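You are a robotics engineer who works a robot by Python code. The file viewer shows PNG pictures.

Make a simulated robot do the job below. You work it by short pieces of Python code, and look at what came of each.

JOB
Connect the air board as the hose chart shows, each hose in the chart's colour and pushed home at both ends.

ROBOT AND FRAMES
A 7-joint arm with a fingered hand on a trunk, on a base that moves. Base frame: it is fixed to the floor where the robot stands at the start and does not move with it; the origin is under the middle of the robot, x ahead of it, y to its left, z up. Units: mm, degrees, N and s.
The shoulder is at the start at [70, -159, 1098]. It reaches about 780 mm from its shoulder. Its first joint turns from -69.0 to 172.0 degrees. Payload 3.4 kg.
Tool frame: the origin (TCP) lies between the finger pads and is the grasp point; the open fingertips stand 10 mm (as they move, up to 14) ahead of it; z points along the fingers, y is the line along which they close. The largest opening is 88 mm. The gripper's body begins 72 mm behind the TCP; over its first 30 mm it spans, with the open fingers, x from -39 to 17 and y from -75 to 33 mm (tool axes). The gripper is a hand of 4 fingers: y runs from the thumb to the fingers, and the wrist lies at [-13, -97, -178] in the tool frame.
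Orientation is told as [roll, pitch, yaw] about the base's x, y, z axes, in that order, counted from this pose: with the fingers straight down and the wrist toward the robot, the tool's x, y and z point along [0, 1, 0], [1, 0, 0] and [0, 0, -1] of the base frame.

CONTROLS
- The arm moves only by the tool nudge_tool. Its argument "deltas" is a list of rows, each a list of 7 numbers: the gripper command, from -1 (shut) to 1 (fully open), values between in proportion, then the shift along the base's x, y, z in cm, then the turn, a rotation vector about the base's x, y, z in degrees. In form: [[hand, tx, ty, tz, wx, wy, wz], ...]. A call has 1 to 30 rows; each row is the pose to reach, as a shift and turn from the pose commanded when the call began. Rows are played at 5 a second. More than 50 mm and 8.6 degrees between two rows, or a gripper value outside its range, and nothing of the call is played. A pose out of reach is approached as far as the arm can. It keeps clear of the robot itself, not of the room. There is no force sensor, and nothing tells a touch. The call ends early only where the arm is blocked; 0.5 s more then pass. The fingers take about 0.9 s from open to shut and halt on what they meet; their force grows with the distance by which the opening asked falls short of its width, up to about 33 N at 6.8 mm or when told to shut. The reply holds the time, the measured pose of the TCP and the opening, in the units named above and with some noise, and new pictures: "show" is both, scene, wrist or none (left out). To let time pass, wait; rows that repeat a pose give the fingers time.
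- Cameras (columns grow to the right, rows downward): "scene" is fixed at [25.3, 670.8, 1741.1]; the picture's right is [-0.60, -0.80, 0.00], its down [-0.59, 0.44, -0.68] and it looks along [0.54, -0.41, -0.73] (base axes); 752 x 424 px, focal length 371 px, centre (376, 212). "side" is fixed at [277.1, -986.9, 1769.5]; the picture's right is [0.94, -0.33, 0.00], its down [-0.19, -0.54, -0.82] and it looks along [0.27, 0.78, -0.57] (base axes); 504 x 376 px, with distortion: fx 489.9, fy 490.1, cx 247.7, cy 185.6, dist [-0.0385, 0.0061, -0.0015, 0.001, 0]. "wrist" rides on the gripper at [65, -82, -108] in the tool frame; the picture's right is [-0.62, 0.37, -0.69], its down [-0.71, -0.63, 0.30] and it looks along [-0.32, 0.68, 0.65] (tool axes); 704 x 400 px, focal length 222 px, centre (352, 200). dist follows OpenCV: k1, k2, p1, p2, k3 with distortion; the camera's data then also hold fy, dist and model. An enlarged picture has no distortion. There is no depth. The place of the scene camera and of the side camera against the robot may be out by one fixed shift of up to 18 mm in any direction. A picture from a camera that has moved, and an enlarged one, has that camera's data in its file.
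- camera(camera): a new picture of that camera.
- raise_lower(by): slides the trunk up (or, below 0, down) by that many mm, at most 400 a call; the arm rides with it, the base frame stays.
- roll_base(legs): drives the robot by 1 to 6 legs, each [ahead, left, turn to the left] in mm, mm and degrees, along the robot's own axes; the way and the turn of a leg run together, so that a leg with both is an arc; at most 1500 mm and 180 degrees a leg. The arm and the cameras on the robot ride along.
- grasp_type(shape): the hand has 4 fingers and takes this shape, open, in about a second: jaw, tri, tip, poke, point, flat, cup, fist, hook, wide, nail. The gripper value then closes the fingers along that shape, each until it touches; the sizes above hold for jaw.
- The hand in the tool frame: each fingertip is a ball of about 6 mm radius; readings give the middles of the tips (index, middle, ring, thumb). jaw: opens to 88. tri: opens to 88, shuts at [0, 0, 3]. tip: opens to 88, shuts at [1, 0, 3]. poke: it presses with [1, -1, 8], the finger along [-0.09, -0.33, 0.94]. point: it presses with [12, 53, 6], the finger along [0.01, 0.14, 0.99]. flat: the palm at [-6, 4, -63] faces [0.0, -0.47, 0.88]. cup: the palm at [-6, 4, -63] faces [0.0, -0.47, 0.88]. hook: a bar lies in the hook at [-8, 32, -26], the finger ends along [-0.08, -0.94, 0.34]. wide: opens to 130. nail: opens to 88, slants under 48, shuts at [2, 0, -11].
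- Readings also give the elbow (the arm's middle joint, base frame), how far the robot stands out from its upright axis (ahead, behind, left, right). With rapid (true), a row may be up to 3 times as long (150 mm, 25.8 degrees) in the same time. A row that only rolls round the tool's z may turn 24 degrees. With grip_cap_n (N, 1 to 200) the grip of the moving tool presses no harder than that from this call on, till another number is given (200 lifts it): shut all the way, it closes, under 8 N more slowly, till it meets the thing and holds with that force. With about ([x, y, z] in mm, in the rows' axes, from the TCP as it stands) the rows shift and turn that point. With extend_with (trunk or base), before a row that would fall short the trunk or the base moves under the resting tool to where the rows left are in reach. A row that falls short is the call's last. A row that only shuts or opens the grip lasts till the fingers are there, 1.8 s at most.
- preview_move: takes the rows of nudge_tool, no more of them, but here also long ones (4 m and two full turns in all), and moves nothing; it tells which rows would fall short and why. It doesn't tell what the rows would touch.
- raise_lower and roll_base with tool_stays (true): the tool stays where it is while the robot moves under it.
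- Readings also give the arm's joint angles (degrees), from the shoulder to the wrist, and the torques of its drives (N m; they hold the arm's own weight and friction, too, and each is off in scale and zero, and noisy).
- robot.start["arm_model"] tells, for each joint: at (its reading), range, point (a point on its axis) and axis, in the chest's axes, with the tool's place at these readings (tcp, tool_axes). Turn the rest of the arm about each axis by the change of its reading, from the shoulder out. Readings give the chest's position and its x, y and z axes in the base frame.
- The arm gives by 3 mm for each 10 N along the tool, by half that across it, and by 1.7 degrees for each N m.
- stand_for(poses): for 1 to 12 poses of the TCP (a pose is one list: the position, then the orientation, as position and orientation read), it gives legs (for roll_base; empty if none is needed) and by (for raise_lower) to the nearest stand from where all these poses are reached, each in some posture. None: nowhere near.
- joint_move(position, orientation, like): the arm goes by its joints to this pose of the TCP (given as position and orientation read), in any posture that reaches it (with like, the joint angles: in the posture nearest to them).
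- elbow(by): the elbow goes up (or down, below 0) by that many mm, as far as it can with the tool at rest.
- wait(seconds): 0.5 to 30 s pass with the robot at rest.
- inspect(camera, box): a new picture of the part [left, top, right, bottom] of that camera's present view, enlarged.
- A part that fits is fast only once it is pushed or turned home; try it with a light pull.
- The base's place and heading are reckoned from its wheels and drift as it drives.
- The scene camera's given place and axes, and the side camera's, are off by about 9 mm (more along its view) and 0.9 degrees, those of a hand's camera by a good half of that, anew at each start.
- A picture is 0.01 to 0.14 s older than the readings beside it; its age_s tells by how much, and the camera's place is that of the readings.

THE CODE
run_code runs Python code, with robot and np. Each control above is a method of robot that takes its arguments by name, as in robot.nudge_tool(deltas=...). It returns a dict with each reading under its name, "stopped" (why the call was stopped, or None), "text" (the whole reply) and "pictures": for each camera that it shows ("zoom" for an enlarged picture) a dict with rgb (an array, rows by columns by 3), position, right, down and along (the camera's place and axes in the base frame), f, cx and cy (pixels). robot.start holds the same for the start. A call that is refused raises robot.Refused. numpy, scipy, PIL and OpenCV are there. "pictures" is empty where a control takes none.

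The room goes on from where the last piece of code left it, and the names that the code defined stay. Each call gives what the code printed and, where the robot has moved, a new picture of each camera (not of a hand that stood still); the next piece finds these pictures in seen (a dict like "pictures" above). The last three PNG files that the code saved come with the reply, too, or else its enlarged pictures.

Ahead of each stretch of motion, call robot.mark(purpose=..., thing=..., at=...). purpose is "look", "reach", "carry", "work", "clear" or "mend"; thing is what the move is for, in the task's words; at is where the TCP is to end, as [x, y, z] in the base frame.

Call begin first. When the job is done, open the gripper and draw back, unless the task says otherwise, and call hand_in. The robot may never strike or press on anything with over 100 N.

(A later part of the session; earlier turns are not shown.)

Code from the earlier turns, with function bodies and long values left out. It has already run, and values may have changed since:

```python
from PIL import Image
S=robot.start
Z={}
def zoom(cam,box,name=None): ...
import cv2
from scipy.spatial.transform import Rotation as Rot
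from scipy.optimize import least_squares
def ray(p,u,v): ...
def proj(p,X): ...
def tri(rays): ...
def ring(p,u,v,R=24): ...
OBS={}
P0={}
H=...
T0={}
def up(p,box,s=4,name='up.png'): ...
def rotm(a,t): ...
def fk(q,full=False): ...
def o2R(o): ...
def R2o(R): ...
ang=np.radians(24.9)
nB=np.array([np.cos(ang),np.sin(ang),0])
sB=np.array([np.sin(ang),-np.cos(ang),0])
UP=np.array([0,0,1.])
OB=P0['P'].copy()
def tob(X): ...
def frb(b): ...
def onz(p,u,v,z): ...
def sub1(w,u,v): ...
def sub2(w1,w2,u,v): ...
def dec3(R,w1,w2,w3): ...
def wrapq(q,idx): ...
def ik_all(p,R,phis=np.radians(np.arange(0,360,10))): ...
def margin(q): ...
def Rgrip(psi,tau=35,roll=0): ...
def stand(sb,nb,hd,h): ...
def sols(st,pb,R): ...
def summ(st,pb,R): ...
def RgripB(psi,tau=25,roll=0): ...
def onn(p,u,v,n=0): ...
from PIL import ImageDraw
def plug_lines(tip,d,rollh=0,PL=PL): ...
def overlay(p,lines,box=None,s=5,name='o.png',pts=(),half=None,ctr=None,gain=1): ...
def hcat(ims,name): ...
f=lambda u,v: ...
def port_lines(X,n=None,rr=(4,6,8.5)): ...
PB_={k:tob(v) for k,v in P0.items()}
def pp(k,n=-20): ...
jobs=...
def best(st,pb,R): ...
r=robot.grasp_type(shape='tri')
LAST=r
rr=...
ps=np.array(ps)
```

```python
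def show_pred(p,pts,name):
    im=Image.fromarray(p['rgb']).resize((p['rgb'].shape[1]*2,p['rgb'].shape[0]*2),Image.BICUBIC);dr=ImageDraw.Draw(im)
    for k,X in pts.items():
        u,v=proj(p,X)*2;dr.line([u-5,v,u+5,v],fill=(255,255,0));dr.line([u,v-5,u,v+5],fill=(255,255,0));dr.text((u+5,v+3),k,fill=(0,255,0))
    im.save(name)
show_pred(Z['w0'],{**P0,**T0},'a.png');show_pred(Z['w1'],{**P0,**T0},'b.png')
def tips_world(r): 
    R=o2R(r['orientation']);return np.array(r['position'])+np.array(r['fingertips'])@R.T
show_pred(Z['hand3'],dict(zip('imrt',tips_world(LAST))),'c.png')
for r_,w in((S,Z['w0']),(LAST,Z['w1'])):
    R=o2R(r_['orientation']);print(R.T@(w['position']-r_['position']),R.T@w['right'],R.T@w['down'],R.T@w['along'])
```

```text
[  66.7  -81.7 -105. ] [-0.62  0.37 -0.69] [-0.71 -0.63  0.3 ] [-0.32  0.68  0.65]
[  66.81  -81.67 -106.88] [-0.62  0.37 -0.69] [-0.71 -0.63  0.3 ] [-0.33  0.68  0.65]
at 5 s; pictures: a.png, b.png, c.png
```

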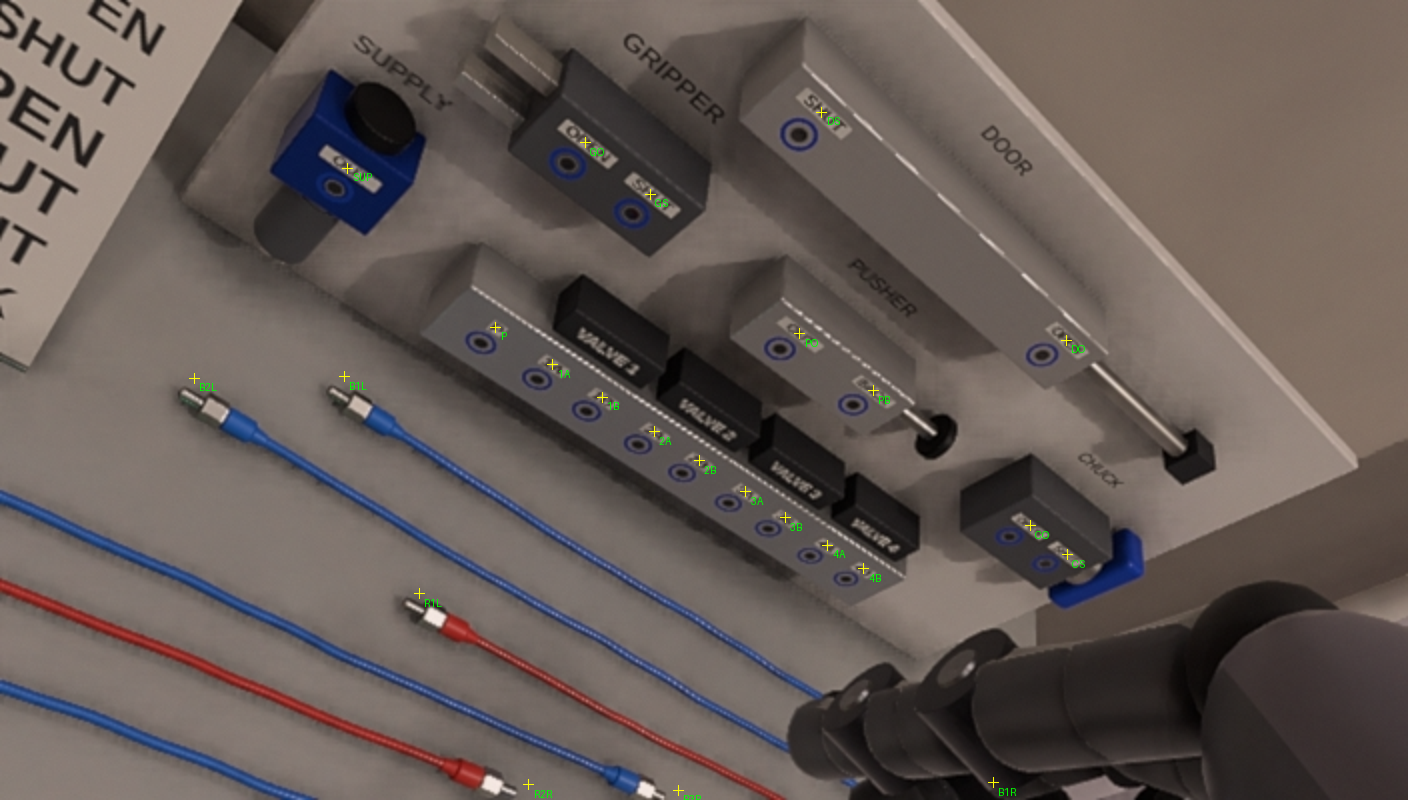

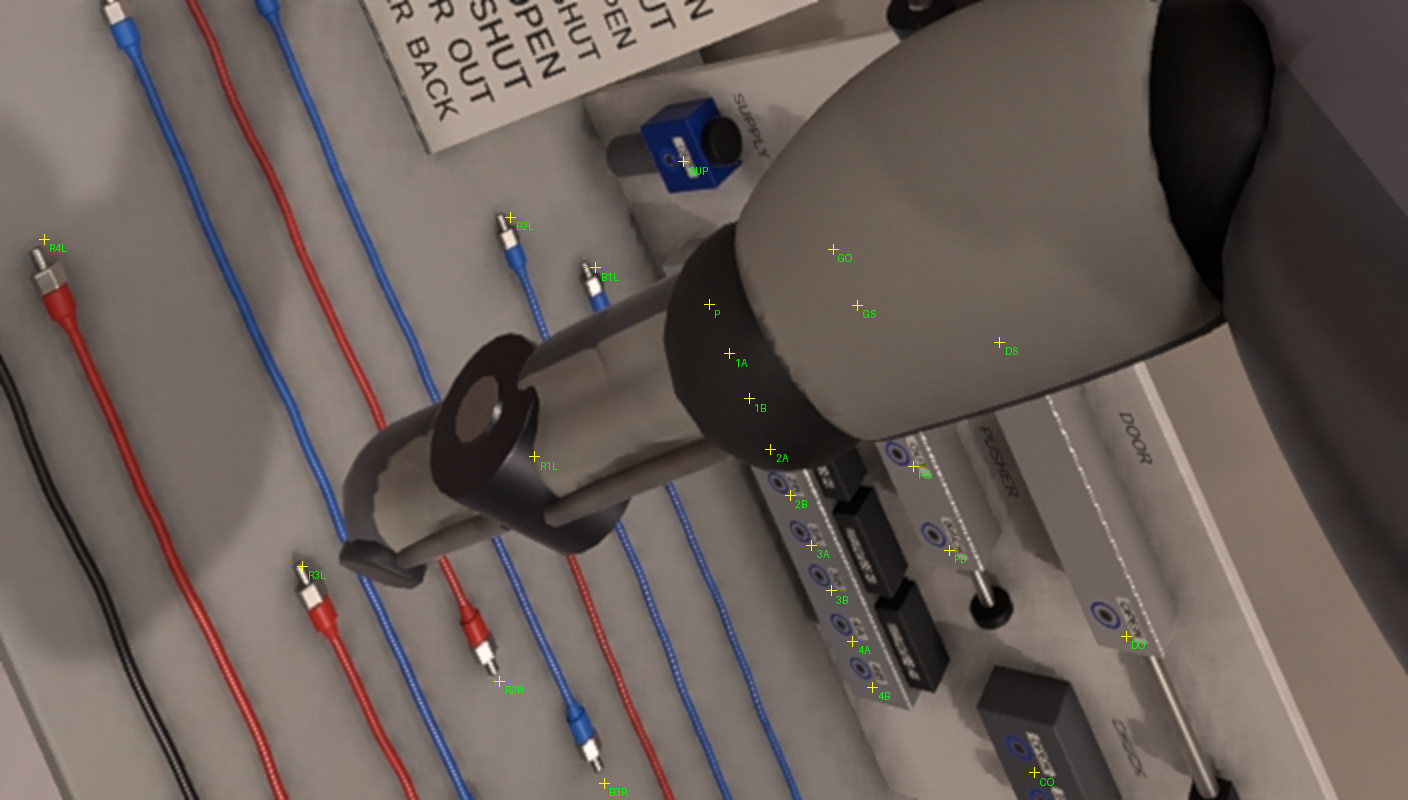

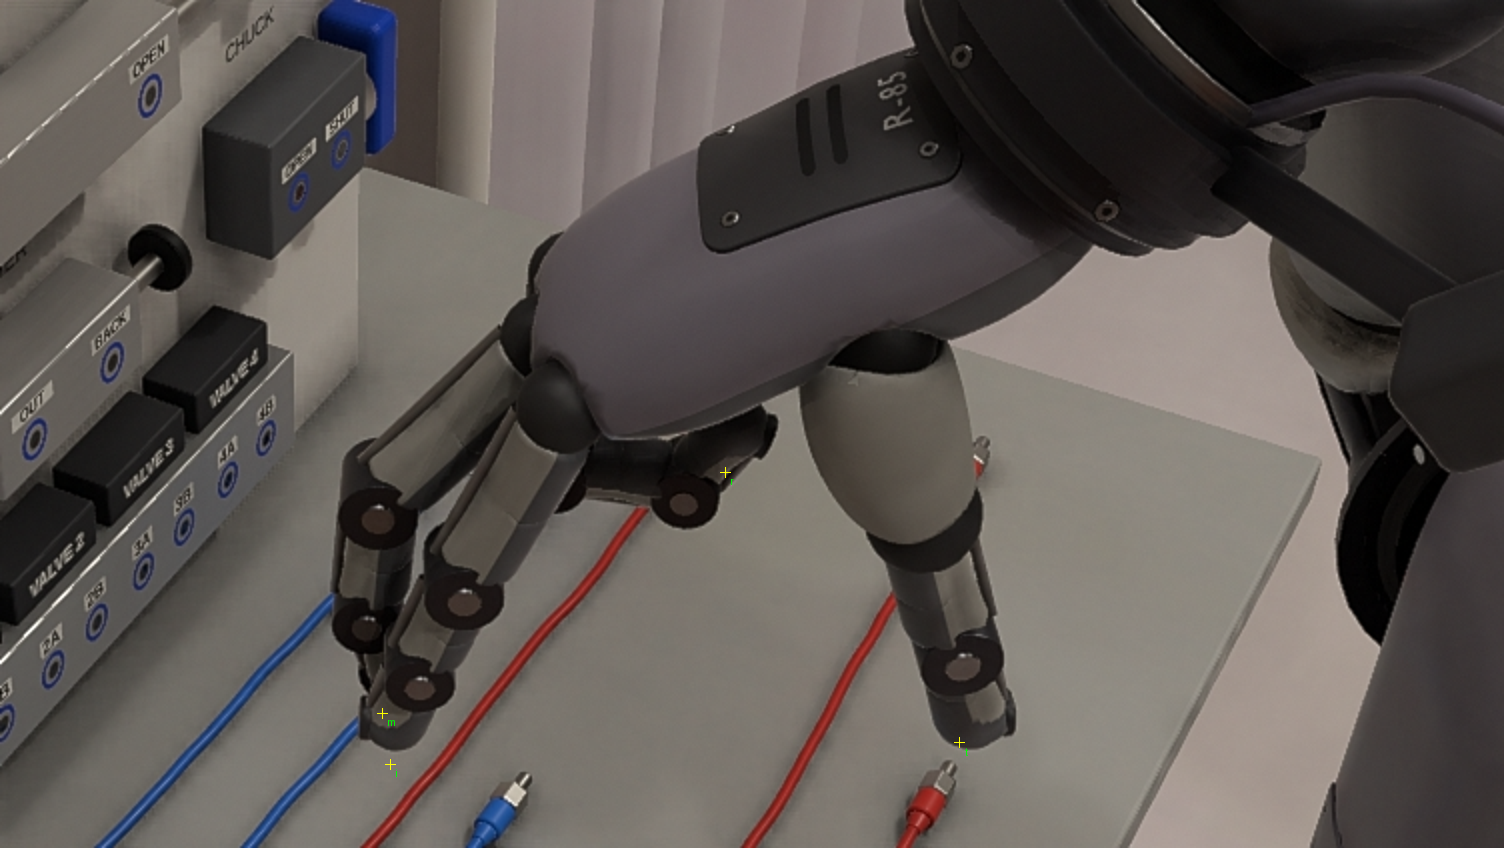

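```python
from scipy.ndimage import map_coordinates,gaussian_filter
def projv(p,X):
    d=np.asarray(X,float)-p['position'];z=d@p['along'];return np.stack([p['cx']+p['f']*(d@p['right'])/z,p['cy']+p['f']*(d@p['down'])/z],-1)
def ring_fit(p,uv,X,rad=3.0,n=None,ret=False):
    # refine pixel centre of a port by matching the blue ring on the rectified face
    n=nB if n is None else n;s=np.cross(n,UP)
    o,d=ray(p,*uv);C=o+d*((X-o)@n)/(d@n)
    st=0.1;g=np.arange(-14-rad,14+rad+1e-6,st);A,B=np.meshgrid(g,g)
    U=projv(p,C+A[...,None]*s+B[...,None]*UP)-0.5
    im=np.stack([map_coordinates(p['rgb'][...,c].astype(np.float32),[U[...,1],U[...,0]],order=1,mode='nearest') for c in range(3)],-1)
    g2=np.arange(-11,11+1e-6,st);r=np.hypot(*np.meshgrid(g2,g2))
    t=gaussian_filter((((r>6.6)&(r<9))|(r<3.6)).astype(np.float32),4)
    ch=-(im[...,0]+im[...,1]).astype(np.float32)
    if (im[...,2]-im[...,0]).mean()>40: ch=-ch;t=gaussian_filter((((r>3.6)&(r<6.6))).astype(np.float32),4)
    m=cv2.matchTemplate(ch,t,cv2.TM_CCOEFF_NORMED,mask=(r<10.5).astype(np.float32))
    k=int(round(3/st));m=np.nan_to_num(m[k:-k,k:-k],nan=-1,posinf=-1,neginf=-1);j,i=np.unravel_index(np.argmax(m),m.shape)
    C2=C+(i*st-rad)*s+(j*st-rad)*UP
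    return projv(p,C2),float(m.max())
PO_=[]  # (picture name, key, u, v, sigma px)
for k,o in OBS.items():
    for n_,u,v in o:
        uv,sc_=ring_fit(Z[n_],(u,v),P0[k]);PO_.append((n_,k,*uv,0.3))
        if np.hypot(uv[0]-u,uv[1]-v)>0.8 or sc_<.7: print(n_,k,uv-[u,v],sc_)
man={'w0':dict(SUP=(335,188),GO=(567,163),GS=(632,213),DS=(799,134),DO=(1042,355),PO=(780,348),PB=(852,404),CO=(1009,537),CS=(1045,563),P=(481,342),**{'1A':(537,378),'1B':(586,410),'2A':(638,444),'2B':(682,473),'3A':(728,503),'3B':(768,528),'4A':(810,555),'4B':(846,579)}),
'w1':dict(SUP=(669,159),PO=(897,453),PB=(933,534),DO=(1105,615),CO=(1018,747),**{'2B':(777,482),'3A':(799,531),'3B':(819,575),'4A':(841,623),'4B':(861,668)})}
for n_,d in man.items():
    for k,uv0 in d.items():
        uv,sc_=ring_fit(Z[n_],np.array(uv0)/2,P0[k]);print(n_,k,uv-np.array(uv0)/2,round(sc_,2),end='; ');PO_.append((n_,k,*uv,0.3))
TO=[(n_,k,u+.5,v+.5,1.5) for k,o in H.items() for n_,u,v in o]+[('h4','R4R',271,232,1.5),('g2','R4R',648.5,62.5,1.5)]
TO+=[('w0','B2L',181/2,394/2,1.2),('w0','B1L',329/2,390/2,1.2),('w0','R1L',405/2,602/2,1.2),('w1','R4L',37/2,251/2,1.2),('w1','B2L',501/2,214/2,1.2),('w1','B1L',586/2,264/2,1.2),('w1','R3L',302/2,569/2,1.2),('w1','R2R',495/2,674/2,1.2),('w1','B3R',598/2,768/2,1.2),
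 ('w1b','KL',136,118,1.2),('w1b','R2L',310,48,1.2),('w1b','B4L',301,136,1.2),('w1b','B3L',384,120,1.2)]
```

```text
s1 SUP [-0.2  -0.32] 0.5309650301933289
c1 SUP [ 0.98 -0.17] 0.5005709528923035
c2 CS [-1.84  0.63] 0.5614397525787354
w0 SUP [-0.32  0.15] 0.67; w0 GO [0.33 0.5 ] 0.86; w0 GS [-0.06  0.39] 0.87; w0 DS [0.1  0.41] 0.95; w0 DO [0.2 0.1] 0.91; w0 PO [0.03 0.5 ] 0.9; w0 PB [0.55 0.43] 0.89; w0 CO [ 0.23 -0.2 ] 0.76; w0 CS [0.3  0.37] 0.74; w0 P [-0.07  0.47] 0.89; w0 1A [0.09 0.71] 0.89; w0 1B [0.22 0.63] 0.89; w0 2A [0.03 0.36] 0.86; w0 2B [0.04 0.09] 0.85; w0 3A [0.19 0.06] 0.83; w0 3B [0.09 0.37] 0.83; w0 4A [0.02 0.44] 0.8; w0 4B [-0.02  0.04] 0.81; w1 SUP [0.25 0.63] 0.71; w1 PO [0.21 0.53] 0.77; w1 PB [0.21 0.53] 0.82; w1 DO [0.27 0.15] 0.86; w1 CO [0.43 0.64] 0.77; w1 2B [0.49 0.53] 0.68; w1 3A [0.33 0.39] 0.75; w1 3B [0.12 0.36] 0.76; w1 4A [-0.04  0.78] 0.74; w1 4B [-0.29  0.2 ] 0.74;
at 5 s; pictures: none, as the robot has not moved
```

```python
def ring_fit(p,uv,X,rad=2.5,n=None):
    n=nB if n is None else n;s=np.cross(n,UP)
    o,d=ray(p,*uv);C=o+d*((X-o)@n)/(d@n)
    st=0.125;g=np.arange(-10.5-rad,10.5+rad+1e-6,st);A,B=np.meshgrid(g,g)
    U=projv(p,C+A[...,None]*s+B[...,None]*UP)-0.5
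    im=np.stack([map_coordinates(p['rgb'][...,c].astype(np.float32),[U[...,1],U[...,0]],order=1,mode='nearest') for c in range(3)],-1)
    im=np.log(im+12).astype(np.float32);im-=im.mean((0,1))
    g2=np.arange(-10.5,10.5+1e-6,st);r=np.hypot(*np.meshgrid(g2,g2))
    ms=[(r<3.6),(r>=3.6)&(r<6.6),(r>=6.6)&(r<9),(r>=9)&(r<10.3)];ms=[m.astype(np.float32) for m in ms];mt=sum(ms)
    ex=0;tot=0
    for c in range(3):
        ch=np.ascontiguousarray(im[...,c]);cc=lambda a,m:cv2.matchTemplate(a,m,cv2.TM_CCORR)
        mu=cc(ch,mt)**2/mt.sum();ex=ex+sum(cc(ch,m)**2/m.sum() for m in ms)-mu;tot=tot+cc(ch*ch,mt)-mu
    m=gaussian_filter(ex/tot,1.5,mode='nearest');j,i=np.unravel_index(np.argmax(m),m.shape)
    di=dj=0
    if 0<i<m.shape[1]-1 and 0<j<m.shape[0]-1:
        di=.5*(m[j,i-1]-m[j,i+1])/(m[j,i-1]-2*m[j,i]+m[j,i+1]);dj=.5*(m[j-1,i]-m[j+1,i])/(m[j-1,i]-2*m[j,i]+m[j+1,i])
    C2=C+((i+di)*st-rad)*s+((j+dj)*st-rad)*UP
    return projv(p,C2),float(m.max())
PO2=[]
for n_,k,u,v,sg in PO_:
    uv,sc_=ring_fit(Z[n_],(u,v),P0[k]);PO2.append((n_,k,*uv,0.3))
    if np.hypot(uv[0]-u,uv[1]-v)>0.5 or sc_<.5: print(n_,k,uv-[u,v],round(sc_,2))
PO_=PO2
PK=list(P0);TK=list(T0)
# views: name -> (camera kind, odometry frame, stop id)
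VIEW={n:('side',0,None) for n in ['s1','s2','s3','s4','h1','h2','h3','h4','h5']};VIEW.update({n:('scene',0,None) for n in ['c1','c2','g1','g2','g3','g4','hand3']})
VIEW.update(w0=('wrist','start','a'),w1=('wrist',0,'b'),w1b=('wrist',0,'b'))
FO=[] # fixed-camera observations of known robot points: (picture, X, frame, u, v, sigma)
def camfix(p,c6):
    Rc=np.array([p['right'],p['down'],p['along']]).T;u_,_,v_=np.linalg.svd(Rc);Rc=u_@v_
    q=dict(p);q['position']=p['position']+Rc@c6[:3];Rc=Rc@Rot.from_rotvec(np.radians(c6[3:])).as_matrix();q['right'],q['down'],q['along']=Rc.T;return q
def odo(o3):
    R=rotm(UP,np.radians(o3[2]));c=np.array([250.,0,0]);return R,c-R@c+np.array([o3[0],o3[1],0])
def cammove(p,o3):
    R,t=odo(o3);q=dict(p);q['position']=R@p['position']+t
    for a in('right','down','along'): q[a]=R@p[a]
    return q
CAL=dict(scene=np.zeros(6),side=np.zeros(6),wrist=np.zeros(6),board=np.r_[OB[:2],24.9],tz=np.array([795.]))
for k in PK: CAL['p'+k]=PB_[k][[0,2]].copy()
for k in TK: CAL['t'+k]=T0[k][:2].copy()
def portX(C,k):
    a=np.radians(C['board'][2]);return np.array([C['board'][0]+np.sin(a)*C['p'+k][0],C['board'][1]-np.cos(a)*C['p'+k][0],C['p'+k][1]])
def viewcam(C,n):
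    kind,fr,stop=VIEW[n];p=camfix(Z[n],C[kind])
    if kind=='wrist':
        p=camfix(p,C['v'+stop])
        if fr!=0: p=cammove(p,C['o'+fr])
    return p
def runBA(verbose=True,sp=0.4,sr=0.05):
    global nB,sB,OB,ang,PW,PB_
    for n,(kind,fr,stop) in VIEW.items():
        if kind=='wrist':
            CAL.setdefault('v'+stop,np.zeros(6))
            if fr!=0: CAL.setdefault('o'+fr,np.zeros(3))
    keys=list(CAL);sz=[len(CAL[k]) for k in keys];x0=np.concatenate([CAL[k] for k in keys]);off=np.r_[0,np.cumsum(sz)]
    un=lambda x:{k:x[off[i]:off[i+1]] for i,k in enumerate(keys)}
    byv={}
    for n,k,u,v,sg in PO_: byv.setdefault(n,[]).append(('p',k,u,v,sg))
    for n,k,u,v,sg in TO: byv.setdefault(n,[]).append(('t',k,u,v,sg))
    for n,X,u,v,sg in FO: byv.setdefault(n,[]).append(('f',X,u,v,sg))
    def res(x,rep=False):
        C=un(x);out=[];PX={k:portX(C,k) for k in PK}
        for n,L in byv.items():
            p=viewcam(C,n);X=np.array([PX[k] if t=='p' else (np.r_[C['t'+k],C['tz']] if t=='t' else k) for t,k,*_ in L]);o=np.array([l[2:] for l in L],float)
            e=(projv(p,X)-o[:,:2]);out.append((e/o[:,2:]).ravel())
            if rep: print('%s:%.2f'%(n,np.sqrt((e**2).mean())),end=' ')
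        for k in keys:
            if k in('scene','side'): out.append(C[k]/[12,12,14,.6,.6,.6])
            elif k=='wrist': out.append(C[k]/[3,3,3.5,.35,.35,.35])
            elif k[0]=='v': out.append(C[k]/[sp,sp,sp,sr,sr,sr])
            elif k[0]=='o': out.append(C[k]/[5,5,.7])
        out.append(C['pP'][:1]*100)
        return np.concatenate(out)
    s=least_squares(res,x0,loss='soft_l1',f_scale=2.0,x_scale='jac')
    CAL.update({k:v.copy() for k,v in un(s.x).items()})
    ang=np.radians(CAL['board'][2]);nB=np.array([np.cos(ang),np.sin(ang),0]);sB=np.array([np.sin(ang),-np.cos(ang),0]);OB=np.r_[CAL['board'][:2],0]
    PW={k:portX(CAL,k) for k in PK};PB_={k:tob(PW[k]) for k in PK}
    if verbose:
        res(s.x,True);cov=np.linalg.pinv(s.jac.T@s.jac);sd_=un(np.sqrt(np.diag(cov)));print('\ncost',s.cost,len(s.fun))
        for k in keys:
            if k in('scene','side','wrist','board','tz','p3A') or k[0] in 'ov': print(k,CAL[k],'+-',sd_[k])
tw=tips_world(LAST);FO+=[('hand3',tw[0],396/2,718/2,4),('hand3',tw[3],971/2,712/2,4)]
runBA()
for k in PK: print(k,PB_[k],end='; ')
```

```text
s2:0.02 c1:0.04 c2:0.07 s3:0.08 s1:0.05 s4:0.06 w0:0.27 w1:0.47 h2:0.75 g2:0.71 h3:0.49 g3:0.63 h1:0.49 g1:0.37 h4:0.03 w1b:0.47 hand3:1.87 
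cost 19.471658076836217 264
scene [ 6.24  9.82  4.97  0.3  -0.68 -0.7 ] +- [2.06 1.2  4.37 0.06 0.18 0.2 ]
side [12.29  3.84  4.65 -0.15 -0.09  0.25] +- [7.23 4.89 9.36 0.08 0.22 0.16]
wrist [ 2.52 -4.89  2.64 -0.19  0.42  0.35] +- [1.42 2.78 2.38 0.19 0.11 0.18]
board [845.96 295.43  25.45] +- [4.81 3.65 0.27]
tz [783.07] +- [5.41]
p3A [191.88 848.09] +- [1.35 5.02]
va [ 0.01 -0.01  0.03  0.01 -0.01  0.01] +- [0.39 0.4  0.39 0.05 0.05 0.05]
ostart [ 4.9  -0.94  1.04] +- [2.48 1.88 0.11]
vb [ 0.03 -0.06  0.01 -0.02  0.01  0.  ] +- [0.39 0.4  0.39 0.05 0.05 0.05]
P [  0.  -0. 848.]; 1A [ 39.17   0.   848.01]; 1B [ 75.36  -0.   848.01]; 2A [115.53  -0.   848.01]; 2B [151.72  -0.   848.05]; 3A [191.88   0.   848.09]; 3B [228.07   0.   848.09]; 4A [268.22   0.   848.1 ]; 4B [304.4   -0.   848.15]; SUP [-110.49    0.    884.  ]; GO [-38.26  -0.   983.56]; GS [  1.91   0.   983.56]; DS [  26.95   -0.   1077.95]; DO [ 217.93    0.   1078.  ]; PO [117.49  -0.   972.49]; PB [177.78   0.   972.5 ]; CO [338.62  -0.   964.6 ]; CS [378.78  -0.   964.63];
at 5 s; pictures: none, as the robot has not moved
```

```python
from scipy.spatial.transform import Slerp
CMD=dict(p=np.array([296.4,394.9,1381.4]),R=o2R([0,0,51.25]),g=1.0)
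def gval(mm): return float(np.clip(mm/44-1,-1,1))
def plan(wps,v=45,w=7.5,blend=0.5,vend=None,acc=14):
    # wps: list of (pos, R, grip, [speed]); corners are rounded; returns list of (pos,R,grip)
    P=[CMD['p']]+[np.array(x[0],float) for x in wps];Rs=[CMD['R']]+[x[1] for x in wps];G=[CMD['g']]+[x[2] for x in wps];V=[x[3] if len(x)>3 else v for x in wps]
    cost=[max(np.linalg.norm(P[i+1]-P[i])/V[i],np.degrees(Rot.from_matrix(Rs[i+1]@Rs[i].T).magnitude())/w,abs(G[i+1]-G[i])/0.4,1e-3) for i in range(len(wps))]
    T=np.r_[0,np.cumsum(cost)];sl=Slerp(T,Rot.from_matrix(np.array(Rs)));P=np.array(P)
    def lin(t):
        t=float(np.clip(t,0,T[-1]));return np.array([np.interp(t,T,P[:,j]) for j in range(3)]),sl(t),np.interp(t,T,G)
    def at(t):
        for i in range(1,len(T)-1):
            b=min(blend*min(cost[i-1],cost[i]),3.0)
            if abs(t-T[i])<b:
                u=(t-T[i]+b)/(2*b);a=lin(T[i]-b+u*b);c=lin(T[i]+u*b)
                return a[0]*(1-u)+c[0]*u,Slerp([0,1],Rot.concatenate([a[1],c[1]]))(u),a[2]*(1-u)+c[2]*u
        return lin(t)
    ramp=min(2.0,T[-1]/2);n=max(int(np.ceil(T[-1]+ramp)),1);u=np.linspace(0,n,n*20+1);sp=np.minimum(1,np.minimum(u+.15,n-u+.15)/max(ramp,1e-3))
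    cs=np.r_[0,np.cumsum((sp[1:]+sp[:-1])/2)];cs*=T[-1]/cs[-1]
    out=[]
    for i in range(1,n+1):
        p,r_,g=at(cs[i*20]);out.append((p,r_.as_matrix(),float(g)))
    return out
def torows(path):
    return [[float(np.clip(g,-1,1)),*((p-CMD['p'])/10).tolist(),*np.degrees(Rot.from_matrix(R@CMD['R'].T).as_rotvec()).tolist()] for p,R,g in path]
LOG=[]
def play(path,show=None,**kw):
    global LAST
    for i in range(0,len(path),30):
        part=path[i:i+30];a=dict(deltas=torows(part),**kw)
        if show: a['show']=show
        r=robot.nudge_tool(**a);LAST=r
        if r['stopped']: print('STOPPED',r['stopped']);print(r['text']);return r
        CMD.update(p=part[-1][0].copy(),R=part[-1][1].copy(),g=part[-1][2])
    e=np.array(r['position'])-CMD['p'];er=np.degrees(Rot.from_matrix(o2R(r['orientation'])@CMD['R'].T).as_rotvec())
    LOG.append((dict(CMD),{k:v for k,v in r.items() if k!='pictures'}))
    print('t',r['clock'],'tcp',tob(r['position']),'err',np.array([e@sB,e@nB,e[2]]),er,'gap',r['finger_gap'],'q',np.round(r['joint angles']).astype(int),'elbow',np.round(tob(r['elbow'])),'chest z',r['chest position'][2])
    extra=[l for l in r['text'].split('\n') if l.split(':')[0] not in r]
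    if extra: print(extra)
    return r
def prev(path):
    step=max(1,int(np.ceil(len(path)/30)));pp_=path[::-1][::step][::-1]
    r=robot.preview_move(deltas=torows(pp_));print(len(path),'rows;',r['text']);return r
def plugW(k): return np.r_[CAL['t'+k],CAL['tz']]
for k in TK: print(k,tob(plugW(k)),end='; ')
path=plan([(frb([-15,-110,900]),Rgrip(80,30),gval(34))])
r=prev(path);print(r.keys())
```

```text
B1L [-51.55 -31.92 783.07]; B1R [532.92 -56.85 783.07]; B2L [-122.86  -83.53  783.07]; B2R [ 461.05 -111.84  783.07]; R1L [  21.76 -139.88  783.07]; R1R [ 606.44 -155.83  783.07]; B3L [-367.55 -179.31  783.07]; B3R [ 217.13 -185.81  783.07]; R2L [-472.5  -223.87  783.07]; R2R [ 112.11 -223.28  783.07]; B4L [-386.8  -269.72  783.07]; B4R [ 197.18 -269.85  783.07]; R3L [ -30.49 -302.39  783.07]; R3R [ 552.96 -280.66  783.07]; R4L [-267.14 -357.8   783.07]; KL [-457.26 -393.76  783.07]; KR [ 126.66 -393.35  783.07]; R4R [ 317.72 -352.64  783.07]; 17 rows; every row is in reach
fingertips at the last pose, as now bent (base frame): [[786.0, 281.0, 902.0], [790.0, 270.0, 894.0], [745.0, 222.0, 926.0], [692.0, 249.0, 899.0]]
dict_keys(['stopped', 'text', 'every row is in reach', 'fingertips at the last pose, as now bent (base frame)', 'pictures'])
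at 5 s; pictures: scene, wrist, side
```

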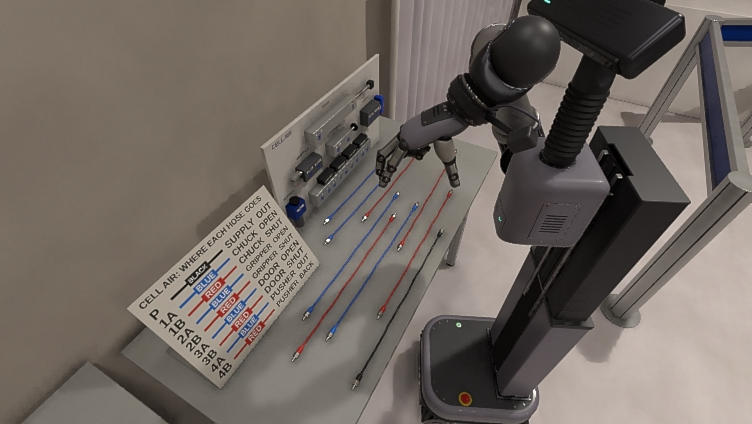

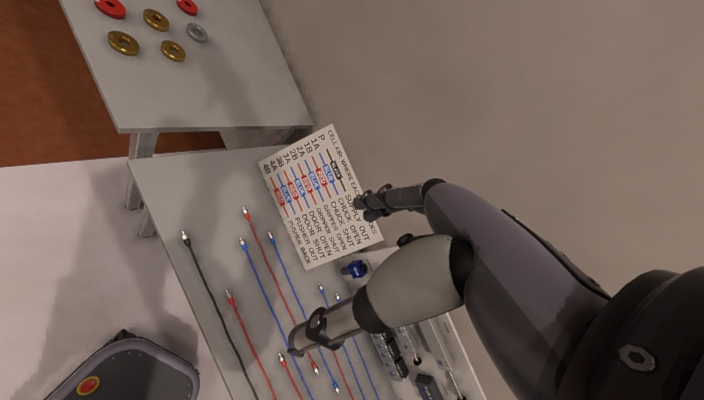

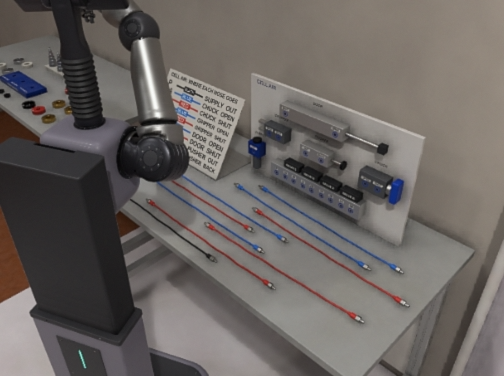

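```python
tgt=frb([-15,-85,860])
robot.mark(purpose='reach',thing='blue hose, left plug',at=tgt.tolist())
r=play(plan([(tgt,Rgrip(80,30),gval(32))]))
print(r['fingertips'])
```

```text
t 10.5 tcp [-13.05 -85.66 860.2 ] err [ 1.95 -0.66  0.2 ] [ 0.    0.   -0.15] gap 32.2 q [ 91  65  52 107  16  38 -43] elbow [ 281. -300. 1182.] chest z 1198.3
[[6.6, 22.2, 3.2], [-7.8, 22.4, 3.9], [-20.7, -6.1, -46.9], [-0.5, -22.1, 2.0]]
at 11 s; pictures: scene, wrist, side
```

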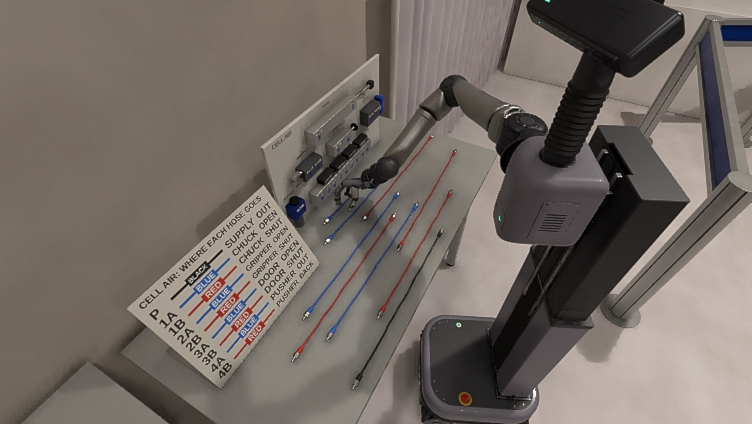

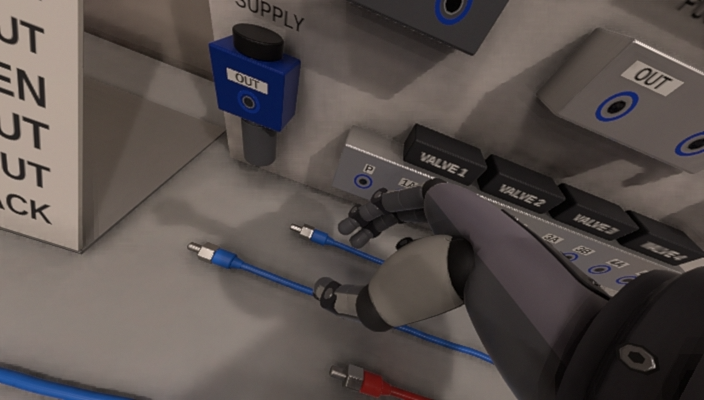

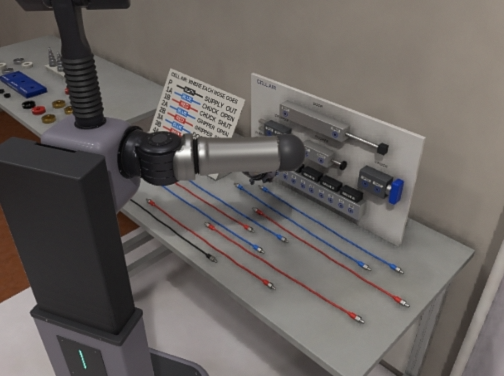

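```python
SIZE=dict(wrist=(704,400),scene=(752,424),side=(504,376))
def zoom_at(cam,uv,k=6,name=None):
    W,Hh=SIZE[cam];w,h=W/k,Hh/k;u=np.clip(uv[0],w/2,W-w/2);v=np.clip(uv[1],h/2,Hh-h/2)
    return zoom(cam,[int(round(u-w/2)),int(round(v-h/2)),int(round(u+w/2)),int(round(v+h/2))],name)
FR=0
def fixc(p,kind,stop=None):
    q=camfix(p,CAL[kind])
    if kind=='wrist' and stop is not None and 'v'+stop in CAL: q=camfix(q,CAL['v'+stop])
    return q
def look(cam,X,k=6,name=None,stop=None):
    base=fixc(robot.camera(camera='wrist')['pictures']['wrist'],'wrist') if cam=='wrist' else fixc(S['pictures'][cam],cam)
    return fixc(zoom_at(cam,proj(base,X),k,name),cam,stop)
def see_ports(stop,keys=None,rad=3,thr=0.6,k=4):
    w=fixc(robot.camera(camera='wrist')['pictures']['wrist'],'wrist');got=[]
    for key in keys or PK:
        X=PW[key]
        if (X-w['position'])@w['along']<20: continue
        uv=proj(w,X)
        if not(12<uv[0]<692 and 12<uv[1]<388): continue
        n=stop+'_'+key;p=fixc(zoom_at('wrist',uv,k,n),'wrist');u0=proj(p,X);u1,sc_=ring_fit(p,u0,X,rad)
        d=tob(onn(p,*u1))-PB_[key]
        if sc_>thr and abs(d).max()<rad-.2: VIEW[n]=('wrist',FR,stop);PO_.append((n,key,*u1,0.6));got.append(key)
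        else: del Z[n]
        print('%s %.2f (%.1f,%.1f)%s'%(key,sc_,d[0],d[2],'' if key in got else ' X'),end='; ')
    print();return got
see_ports('c',['SUP','P','GS','PO','PB','4A'],rad=9)
w=seen['wrist'];print('cam in cmd tool',CMD['R'].T@(w['position']-CMD['p']))
p1=look('wrist',plugW('B1L')+22*sB,4,'c_B1L');p2=look('wrist',plugW('B2L')+22*sB,4,'c_B2L');p3=look('wrist',plugW('R1L')+22*sB,4,'c_R1L')
hcat([overlay(p,plug_lines(plugW(k),-sB),name=None) for p,k in((p1,'B1L'),(p2,'B2L'),(p3,'R1L'))],'a.png')
tw=CMD['p']+np.array(r['fingertips'])@CMD['R'].T
def ball(p,X,rad=6):
    d=X-p['position'];d/=np.linalg.norm(d);a=np.cross(d,UP);a/=np.linalg.norm(a);b=np.cross(d,a)
    return np.array([X+rad*(np.cos(t)*a+np.sin(t)*b) for t in np.linspace(0,2*np.pi,33)])
p4=look('wrist',CMD['p'],3,'c_f');p5=look('scene',CMD['p'],6,'c_fs')
hcat([overlay(p,[ball(p,tw[i]) for i in(0,1,3)],name=None,pts=[tw[i] for i in(0,1,3)]) for p in(p4,p5)],'b.png')
```

```text
SUP 0.46 (-8.0,-2.2) X; P 0.77 (-6.7,-2.5); PO 0.78 (-6.4,-1.1); 4A 0.78 (-5.2,-2.0); 
cam in cmd tool [  63.17  -82.7  -109.02]
at 11 s; pictures: b.png
```

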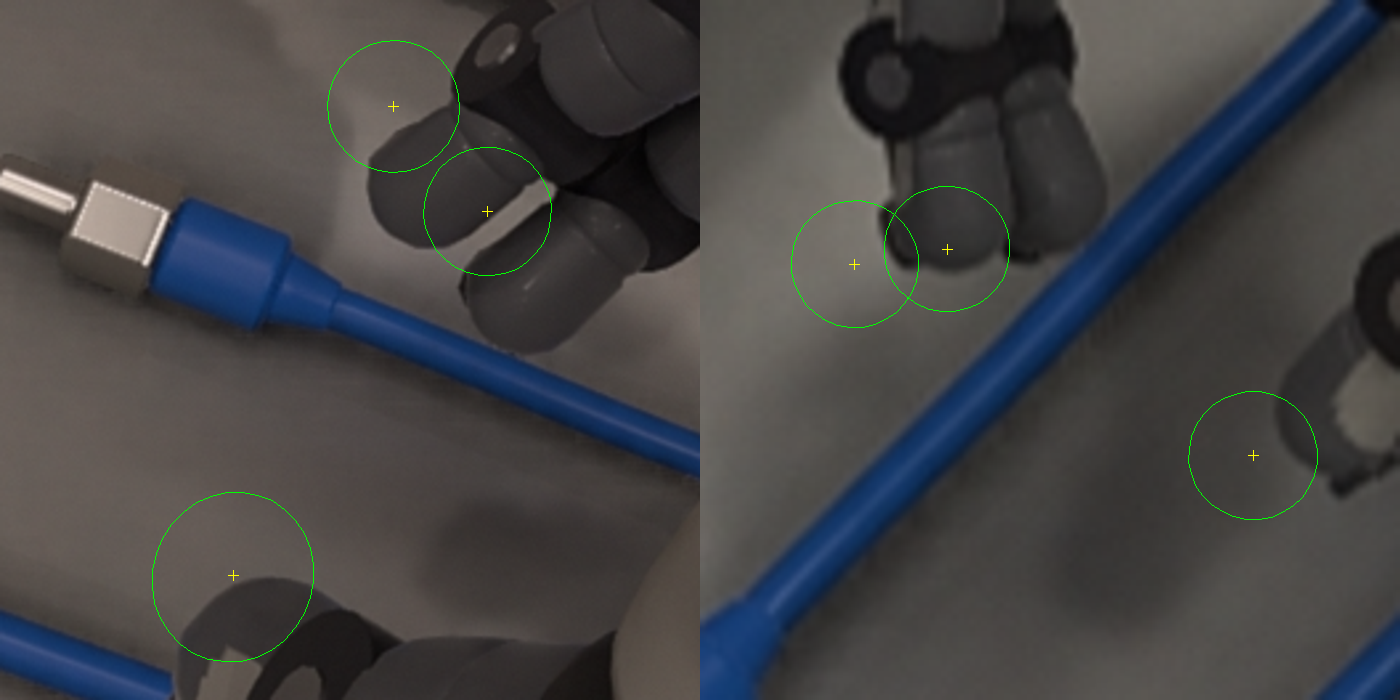

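```python
for nm,w in [('seen',seen['wrist']),('zoom',Z['c_f']),('zoom2',Z['c_B1L'])]:
    print(nm,w['position'],CMD['R'].T@(w['position']-CMD['p']),(CMD['R'].T@np.array([w['right'],w['down'],w['along']]).T).T.ravel()*100)
print(r['position'],r['orientation'],CMD['p'],R2o(CMD['R']))
def fkw(r):
    p,R=fk(np.array(r['joint angles']));Rc=np.array(r['chest axes']).T;return np.array(r['chest position'])+Rc@p,Rc@R
print(fkw(r)[0],R2o(fkw(r)[1]))
print(open('now.json').read()[:1500])
hcat([overlay(p,plug_lines(plugW(k),-sB),name=None) for p,k in((p1,'B1L'),(p2,'B2L'),(p3,'R1L'))],'a.png')
```

```text
seen [683.  250.6 986. ] [  63.17  -82.7  -109.02] [-62.04  36.62 -69.35 -71.3  -63.16  30.44 -32.65  68.33  65.29]
zoom [683.  250.6 986. ] [  63.17  -82.7  -109.02] [-62.04  36.62 -69.35 -71.3  -63.16  30.44 -32.65  68.33  65.29]
zoom2 [683.  250.6 986. ] [  63.17  -82.7  -109.02] [-62.04  36.62 -69.35 -71.3  -63.16  30.44 -32.65  68.33  65.29]
[763.0, 270.4, 860.2] [30.0, 0.0, 15.3] [762.76 272.44 860.  ] [30.    0.   15.45]
[762.32 270.58 861.75] [29.91  0.07 15.3 ]
{"scene": "pics/046_scene", "wrist": "pics/046_wrist", "side": "pics/046_side"}
at 11 s; pictures: none, as the robot has not moved
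```

```python
MP=np.array([65,-82,-108.])
Ms=[o2R(r_['orientation']).T@np.array([w['right'],w['down'],w['along']]).T for r_,w in((S,Z['w0']),(r,Z['c_f']))]+[o2R([0,0,51.25]).T@np.array([Z['w1'][a] for a in('right','down','along')]).T]
MR=Rot.from_matrix(np.array(Ms)).mean().as_matrix();print(MR.T*100)
def wristpic(p,tp,tR):
    q=dict(p);q['position']=tp+tR@MP;q['right'],q['down'],q['along']=(tR@MR).T;return q
def toolof(p):
    R=np.array([p['right'],p['down'],p['along']]).T@MR.T;return p['position']-R@MP,Rot.from_matrix(R).as_matrix()
OV={}
def overlay(p,lines,box=None,s=5,name='o.png',pts=(),half=None,ctr=None,gain=1,tag=None,size=700):
    if box is None:
        uv=np.array([proj(p,X) for l in lines for X in l]+[proj(p,X) for X in pts]);c=(uv.min(0)+uv.max(0))/2 if ctr is None else proj(p,ctr);h=int(half or (uv.max(0)-uv.min(0)).max()/2+20)
        box=[int(c[0])-h,int(c[1])-h,int(c[0])+h,int(c[1])+h];s=size/(box[2]-box[0])
    im=Image.fromarray(np.clip(255*(p['rgb']/255.)**(1/gain),0,255).astype(np.uint8)).crop(box);im=im.resize((int(round(im.width*s)),int(round(im.height*s))),Image.BICUBIC);dr=ImageDraw.Draw(im)
    f=lambda X:tuple((proj(p,X)-np.array(box[:2]))*s-0.5)
    for l in lines: dr.line([f(X) for X in l],fill=(0,255,0),width=1)
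    for X in pts:
        u,v=f(X);dr.line([u-5,v,u+5,v],fill=(255,255,0));dr.line([u,v-5,u,v+5],fill=(255,255,0))
    if tag: OV[tag]=(box,s,p)
    if name: im.save(name)
    return im
def px(tag,u,v):
    box,s,p=OV[tag];return box[0]+(u%700+.5)/s,box[1]+(v+.5)/s
ims=[overlay(p,[],name=None,pts=[tw[i] for i in(0,1,3)],half=h,ctr=c_,gain=1.5,tag=t) for p,h,c_,t in((p4,150,tw[[0,1,3]].mean(0)-5*UP,'f'),(p5,65,CMD['p']+8*sB,'fs'))]
ims2=[overlay(p,plug_lines(plugW(k),-sB),name=None,tag=k,gain=1.3,half=h) for p,k,h in((p1,'B1L',130),(p2,'B2L',150))]
hcat(ims,'b.png');hcat(ims2,'a.png')
```

```text
[[-62.05  36.78 -69.26]
 [-71.39 -63.05  30.48]
 [-32.46  68.35  65.38]]
at 11 s; pictures: b.png, a.png
```

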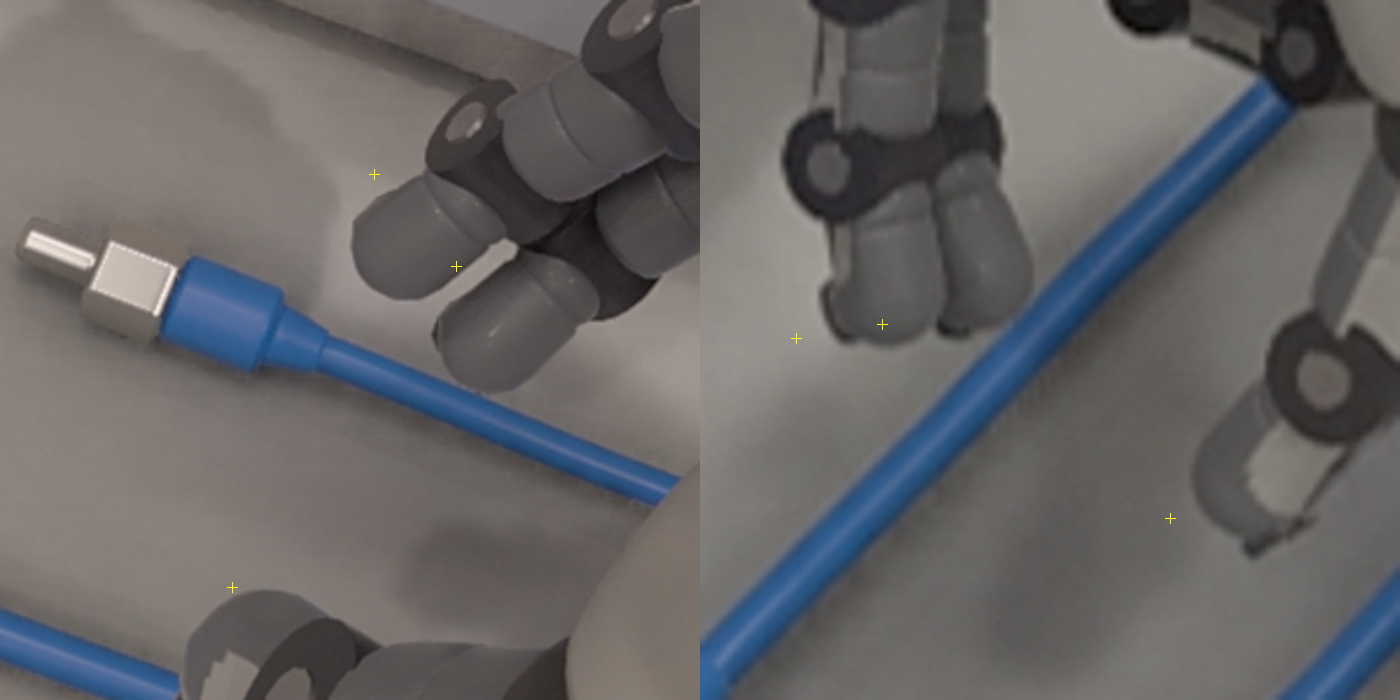

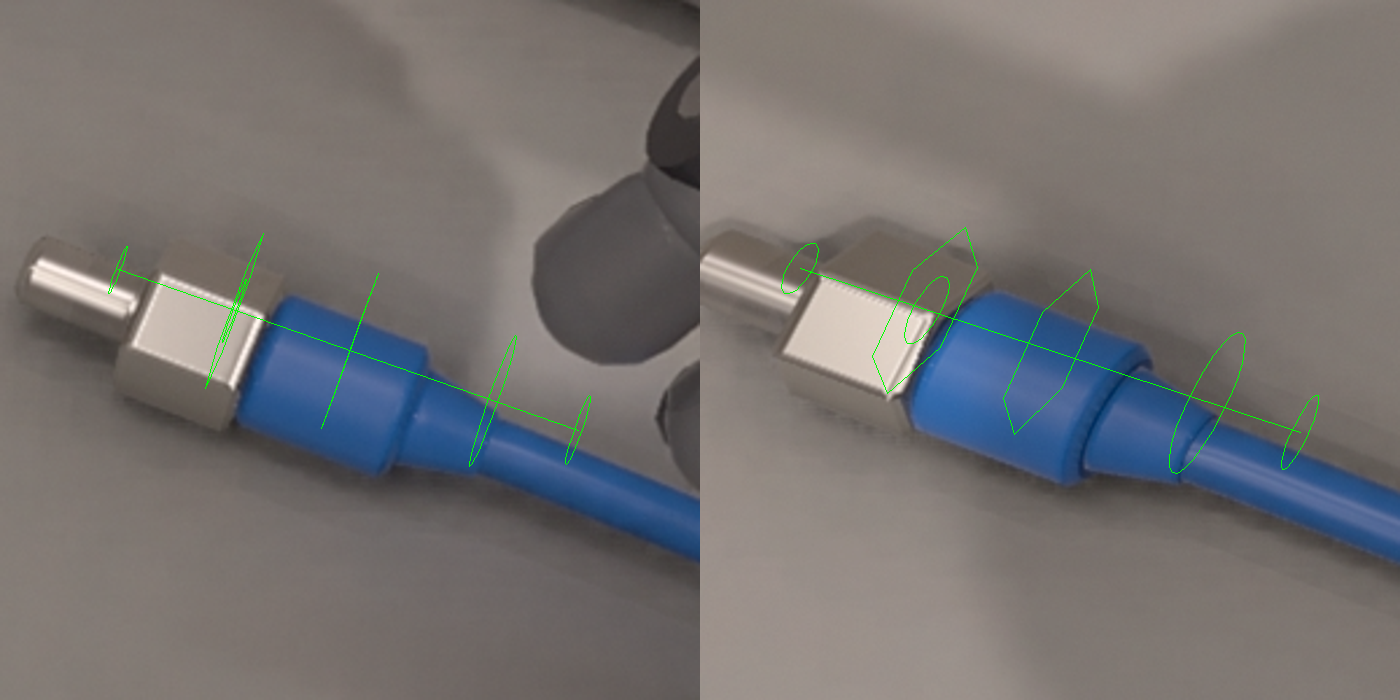

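```python
Z['tool_f']=wristpic(Z['c_f'],np.zeros(3),np.eye(3));VIEW['tool_f']=('wrist',0,'tool')
ft=np.array(r['fingertips'])
for i,(u,v) in zip((0,1,3),((409,243),(496,336),(262,667))): FO.append(('tool_f',ft[i],*px('f',u,v),1.5))
def fused(r,w=None):
    ps=[np.array(r['position']),fkw(r)[0]];Rs=[o2R(r['orientation'])]
    if w is not None: a,b=toolof(w);ps.append(a);Rs.append(b)
    return np.mean(ps,0),Rot.from_matrix(np.array(Rs)).mean().as_matrix()
tp,tR=fused(r,Z['c_f']);tp=(tp*3+CMD['p'])/4;print(tp)
VIEW['c_fs']=('scene',0,None)
for i,(u,v) in zip((0,1,3),((888,292),(977,275),(1250,480))): FO.append(('c_fs',tp+tR@ft[i],*px('fs',u,v),2))
VIEW['c_B1L']=('wrist',0,'c');TO.append(('c_B1L','B1L',*px('B1L',25,268),1.5))
for n in list(Z):
    if n.startswith('c_') and n!='c_fs': Z[n]=wristpic(Z[n],tp,tR)
_runBA=runBA
import inspect as _i
SIG={'tool':(0.01,0.001)}
def runBA(verbose=True):
    global nB,sB,OB,ang,PW,PB_
    for n,(kind,fr,stop) in VIEW.items():
        if kind=='wrist':
            CAL.setdefault('v'+stop,np.zeros(6))
            if fr!=0: CAL.setdefault('o'+fr,np.zeros(3))
    keys=list(CAL);sz=[len(CAL[k]) for k in keys];x0=np.concatenate([CAL[k] for k in keys]);off=np.r_[0,np.cumsum(sz)]
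    un=lambda x:{k:x[off[i]:off[i+1]] for i,k in enumerate(keys)}
    byv={}
    for n,k,u,v,sg in PO_: byv.setdefault(n,[]).append(('p',k,u,v,sg))
    for n,k,u,v,sg in TO: byv.setdefault(n,[]).append(('t',k,u,v,sg))
    for n,X,u,v,sg in FO: byv.setdefault(n,[]).append(('f',X,u,v,sg))
    def res(x,rep=False):
        C=un(x);out=[];PX={k:portX(C,k) for k in PK}
        for n,L in byv.items():
            p=viewcam(C,n);X=np.array([PX[k] if t=='p' else (np.r_[C['t'+k],C['tz']] if t=='t' else k) for t,k,*_ in L]);o=np.array([l[2:] for l in L],float)
            e=(projv(p,X)-o[:,:2]);out.append((e/o[:,2:]).ravel())
            if rep and np.sqrt((e**2).mean())>0.5: print('%s:%.2f'%(n,np.sqrt((e**2).mean())),end=' ')
        for k in keys:
            if k in('scene','side'): out.append(C[k]/[12,12,14,.6,.6,.6])
            elif k=='wrist': out.append(C[k]/[3,3,3.5,.35,.35,.35])
            elif k[0]=='v':
                sp,sr=SIG.get(k[1:],(0.7,0.1));out.append(C[k]/[sp,sp,sp,sr,sr,sr])
            elif k[0]=='o': out.append(C[k]/[5,5,.7])
        out.append(C['pP'][:1]*100)
        return np.concatenate(out)
    s=least_squares(res,x0,loss='soft_l1',f_scale=2.0,x_scale='jac',max_nfev=25)
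    CAL.update({k:v.copy() for k,v in un(s.x).items()})
    ang=np.radians(CAL['board'][2]);nB=np.array([np.cos(ang),np.sin(ang),0]);sB=np.array([np.sin(ang),-np.cos(ang),0]);OB=np.r_[CAL['board'][:2],0]
    PW={k:portX(CAL,k) for k in PK};PB_={k:tob(PW[k]) for k in PK}
    if verbose:
        res(s.x,True);cov=np.linalg.pinv(s.jac.T@s.jac);sd_=un(np.sqrt(np.diag(cov)));print('\ncost',s.cost,len(s.fun))
        for k in keys:
            if k in('scene','side','wrist','board','tz','p3A') or k[0] in 'ov': print(k,CAL[k],'+-',sd_[k])
runBA()
for k in PK: print(k,PB_[k][[0,2]],end='; ')
vc=lambda n:viewcam(CAL,n)
VIEW['c_B2L']=VIEW['c_R1L']=('wrist',0,'c')
hcat([overlay(vc('c_'+k),plug_lines(plugW(k),-sB),name=None,tag=k,gain=1.3) for k in('B2L','R1L')],'a.png')
```

```text
[762.69 270.84 860.48]
h2:0.97 g2:0.70 h3:0.53 g3:0.55 h1:0.58 c_B1L:0.67 hand3:3.21 tool_f:1.81 c_fs:0.83 
cost 30.853182115037466 296
scene [ 9.95 11.35  2.14  0.25 -1.17 -1.2 ] +- [1.37 1.02 1.74 0.05 0.07 0.1 ]
side [22.13 -4.55 16.58 -0.16 -0.66 -0.12] +- [3.09 2.28 2.7  0.08 0.1  0.09]
wrist [ 1.48 -9.09  1.78  0.28  0.19 -0.07] +- [0.35 0.45 1.08 0.1  0.09 0.11]
board [841.98 306.54  26.14] +- [0.94 0.6  0.12]
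tz [787.53] +- [1.18]
p3A [190.97 852.12] +- [0.37 1.12]
va [ 0.29 -0.12 -0.21  0.04 -0.    0.01] +- [0.66 0.69 0.66 0.09 0.08 0.09]
ostart [ 2.05 -1.12  1.05] +- [1.35 1.4  0.14]
vb [ 0.09  0.11 -0.08 -0.04  0.04 -0.02] +- [0.64 0.65 0.65 0.08 0.07 0.07]
vc [ 0.09 -0.02  0.07 -0.    0.03  0.02] +- [0.58 0.52 0.65 0.08 0.08 0.07]
vtool [-0. -0.  0.  0. -0. -0.] +- [0.01 0.01 0.01 0.   0.   0.  ]
P [  0.   852.08]; 1A [ 38.96 852.1 ]; 1B [ 74.99 852.09]; 2A [114.97 852.07]; 2B [150.99 852.1 ]; 3A [190.97 852.12]; 3B [226.99 852.11]; 4A [266.96 852.11]; 4B [302.97 852.15]; SUP [-110.01  887.98]; GO [-38.03 987.1 ]; GS [  1.96 987.09]; DS [  26.95 1081.07]; DO [ 217.01 1081.04]; PO [116.98 976.03]; PB [176.99 976.01]; CO [337.08 968.1 ]; CS [377.05 968.1 ];
at 11 s; pictures: a.png
```

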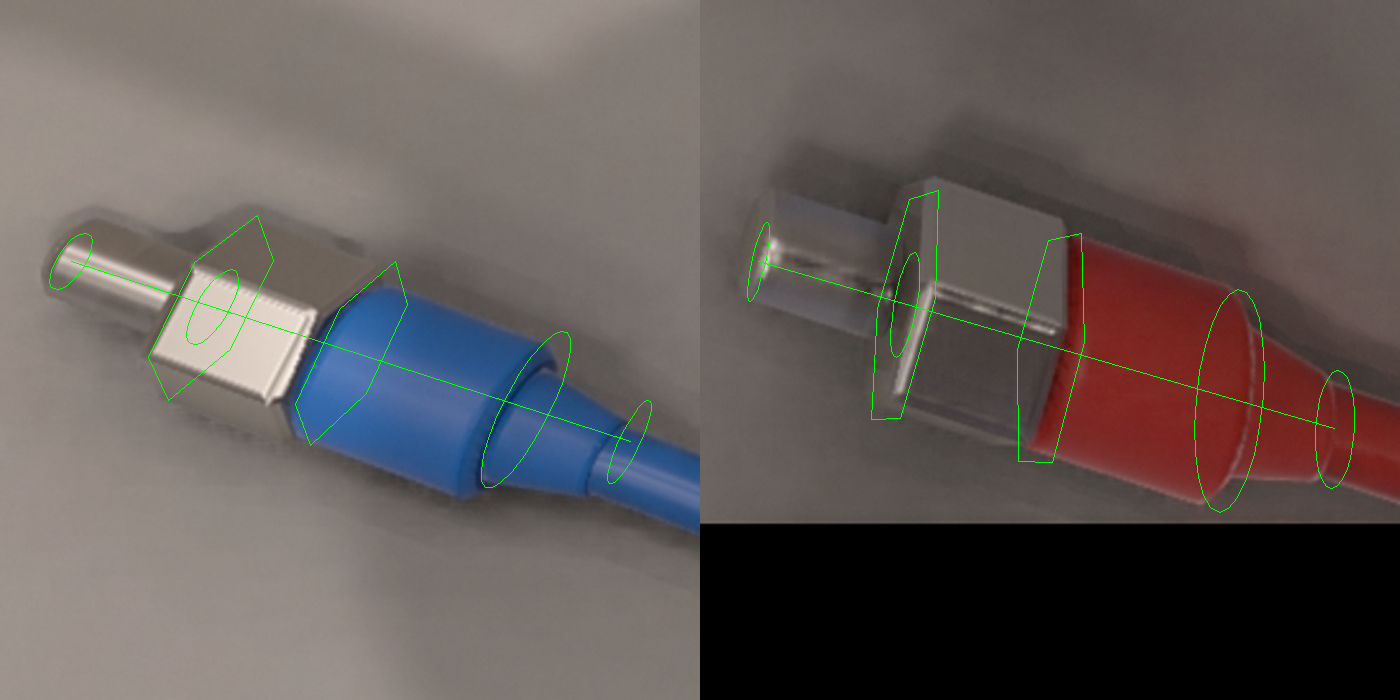

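```python
import itertools
CT=camfix(wristpic(Z['c_f'],np.zeros(3),np.eye(3)),CAL['wrist']);CP=CT['position'];CR=np.array([CT['right'],CT['down'],CT['along']]).T;print(CP)
def boxlines(c,R,lo,hi):
    V=lambda i:c+R@np.where(np.array(i),hi,lo);L=[]
    for i in itertools.product((0,1),repeat=3):
        for a in range(3):
            if not i[a]: j=list(i);j[a]=1;L.append(np.array([V(i),V(j)]))
    return L
lo,hi=np.array([-15,-15,-24.]),np.array([15,15,0.])
ps=look('scene',tp+tR@np.array([20,-40,-70]),5)
i1=overlay(ps,boxlines(tp+tR@CP,tR@CR,lo,hi),name=None,half=190,ctr=tp+tR@np.array([20,-40,-70]),gain=1.6,tag='hb')
Ro,to=odo(CAL['ostart']);p_s=Ro@np.array([334.6,213.2,1281])+to;R_s=Ro@o2R([0,0,0])
i2=overlay(fixc(Z['hand1'],'scene'),boxlines(p_s+R_s@CP,R_s@CR,lo,hi),name=None,half=110,ctr=p_s+R_s@CP,gain=1.6)
hcat([i1,i2],'a.png')
```

```text
[  69.99  -74.51 -110.62]
at 11 s; pictures: a.png
```

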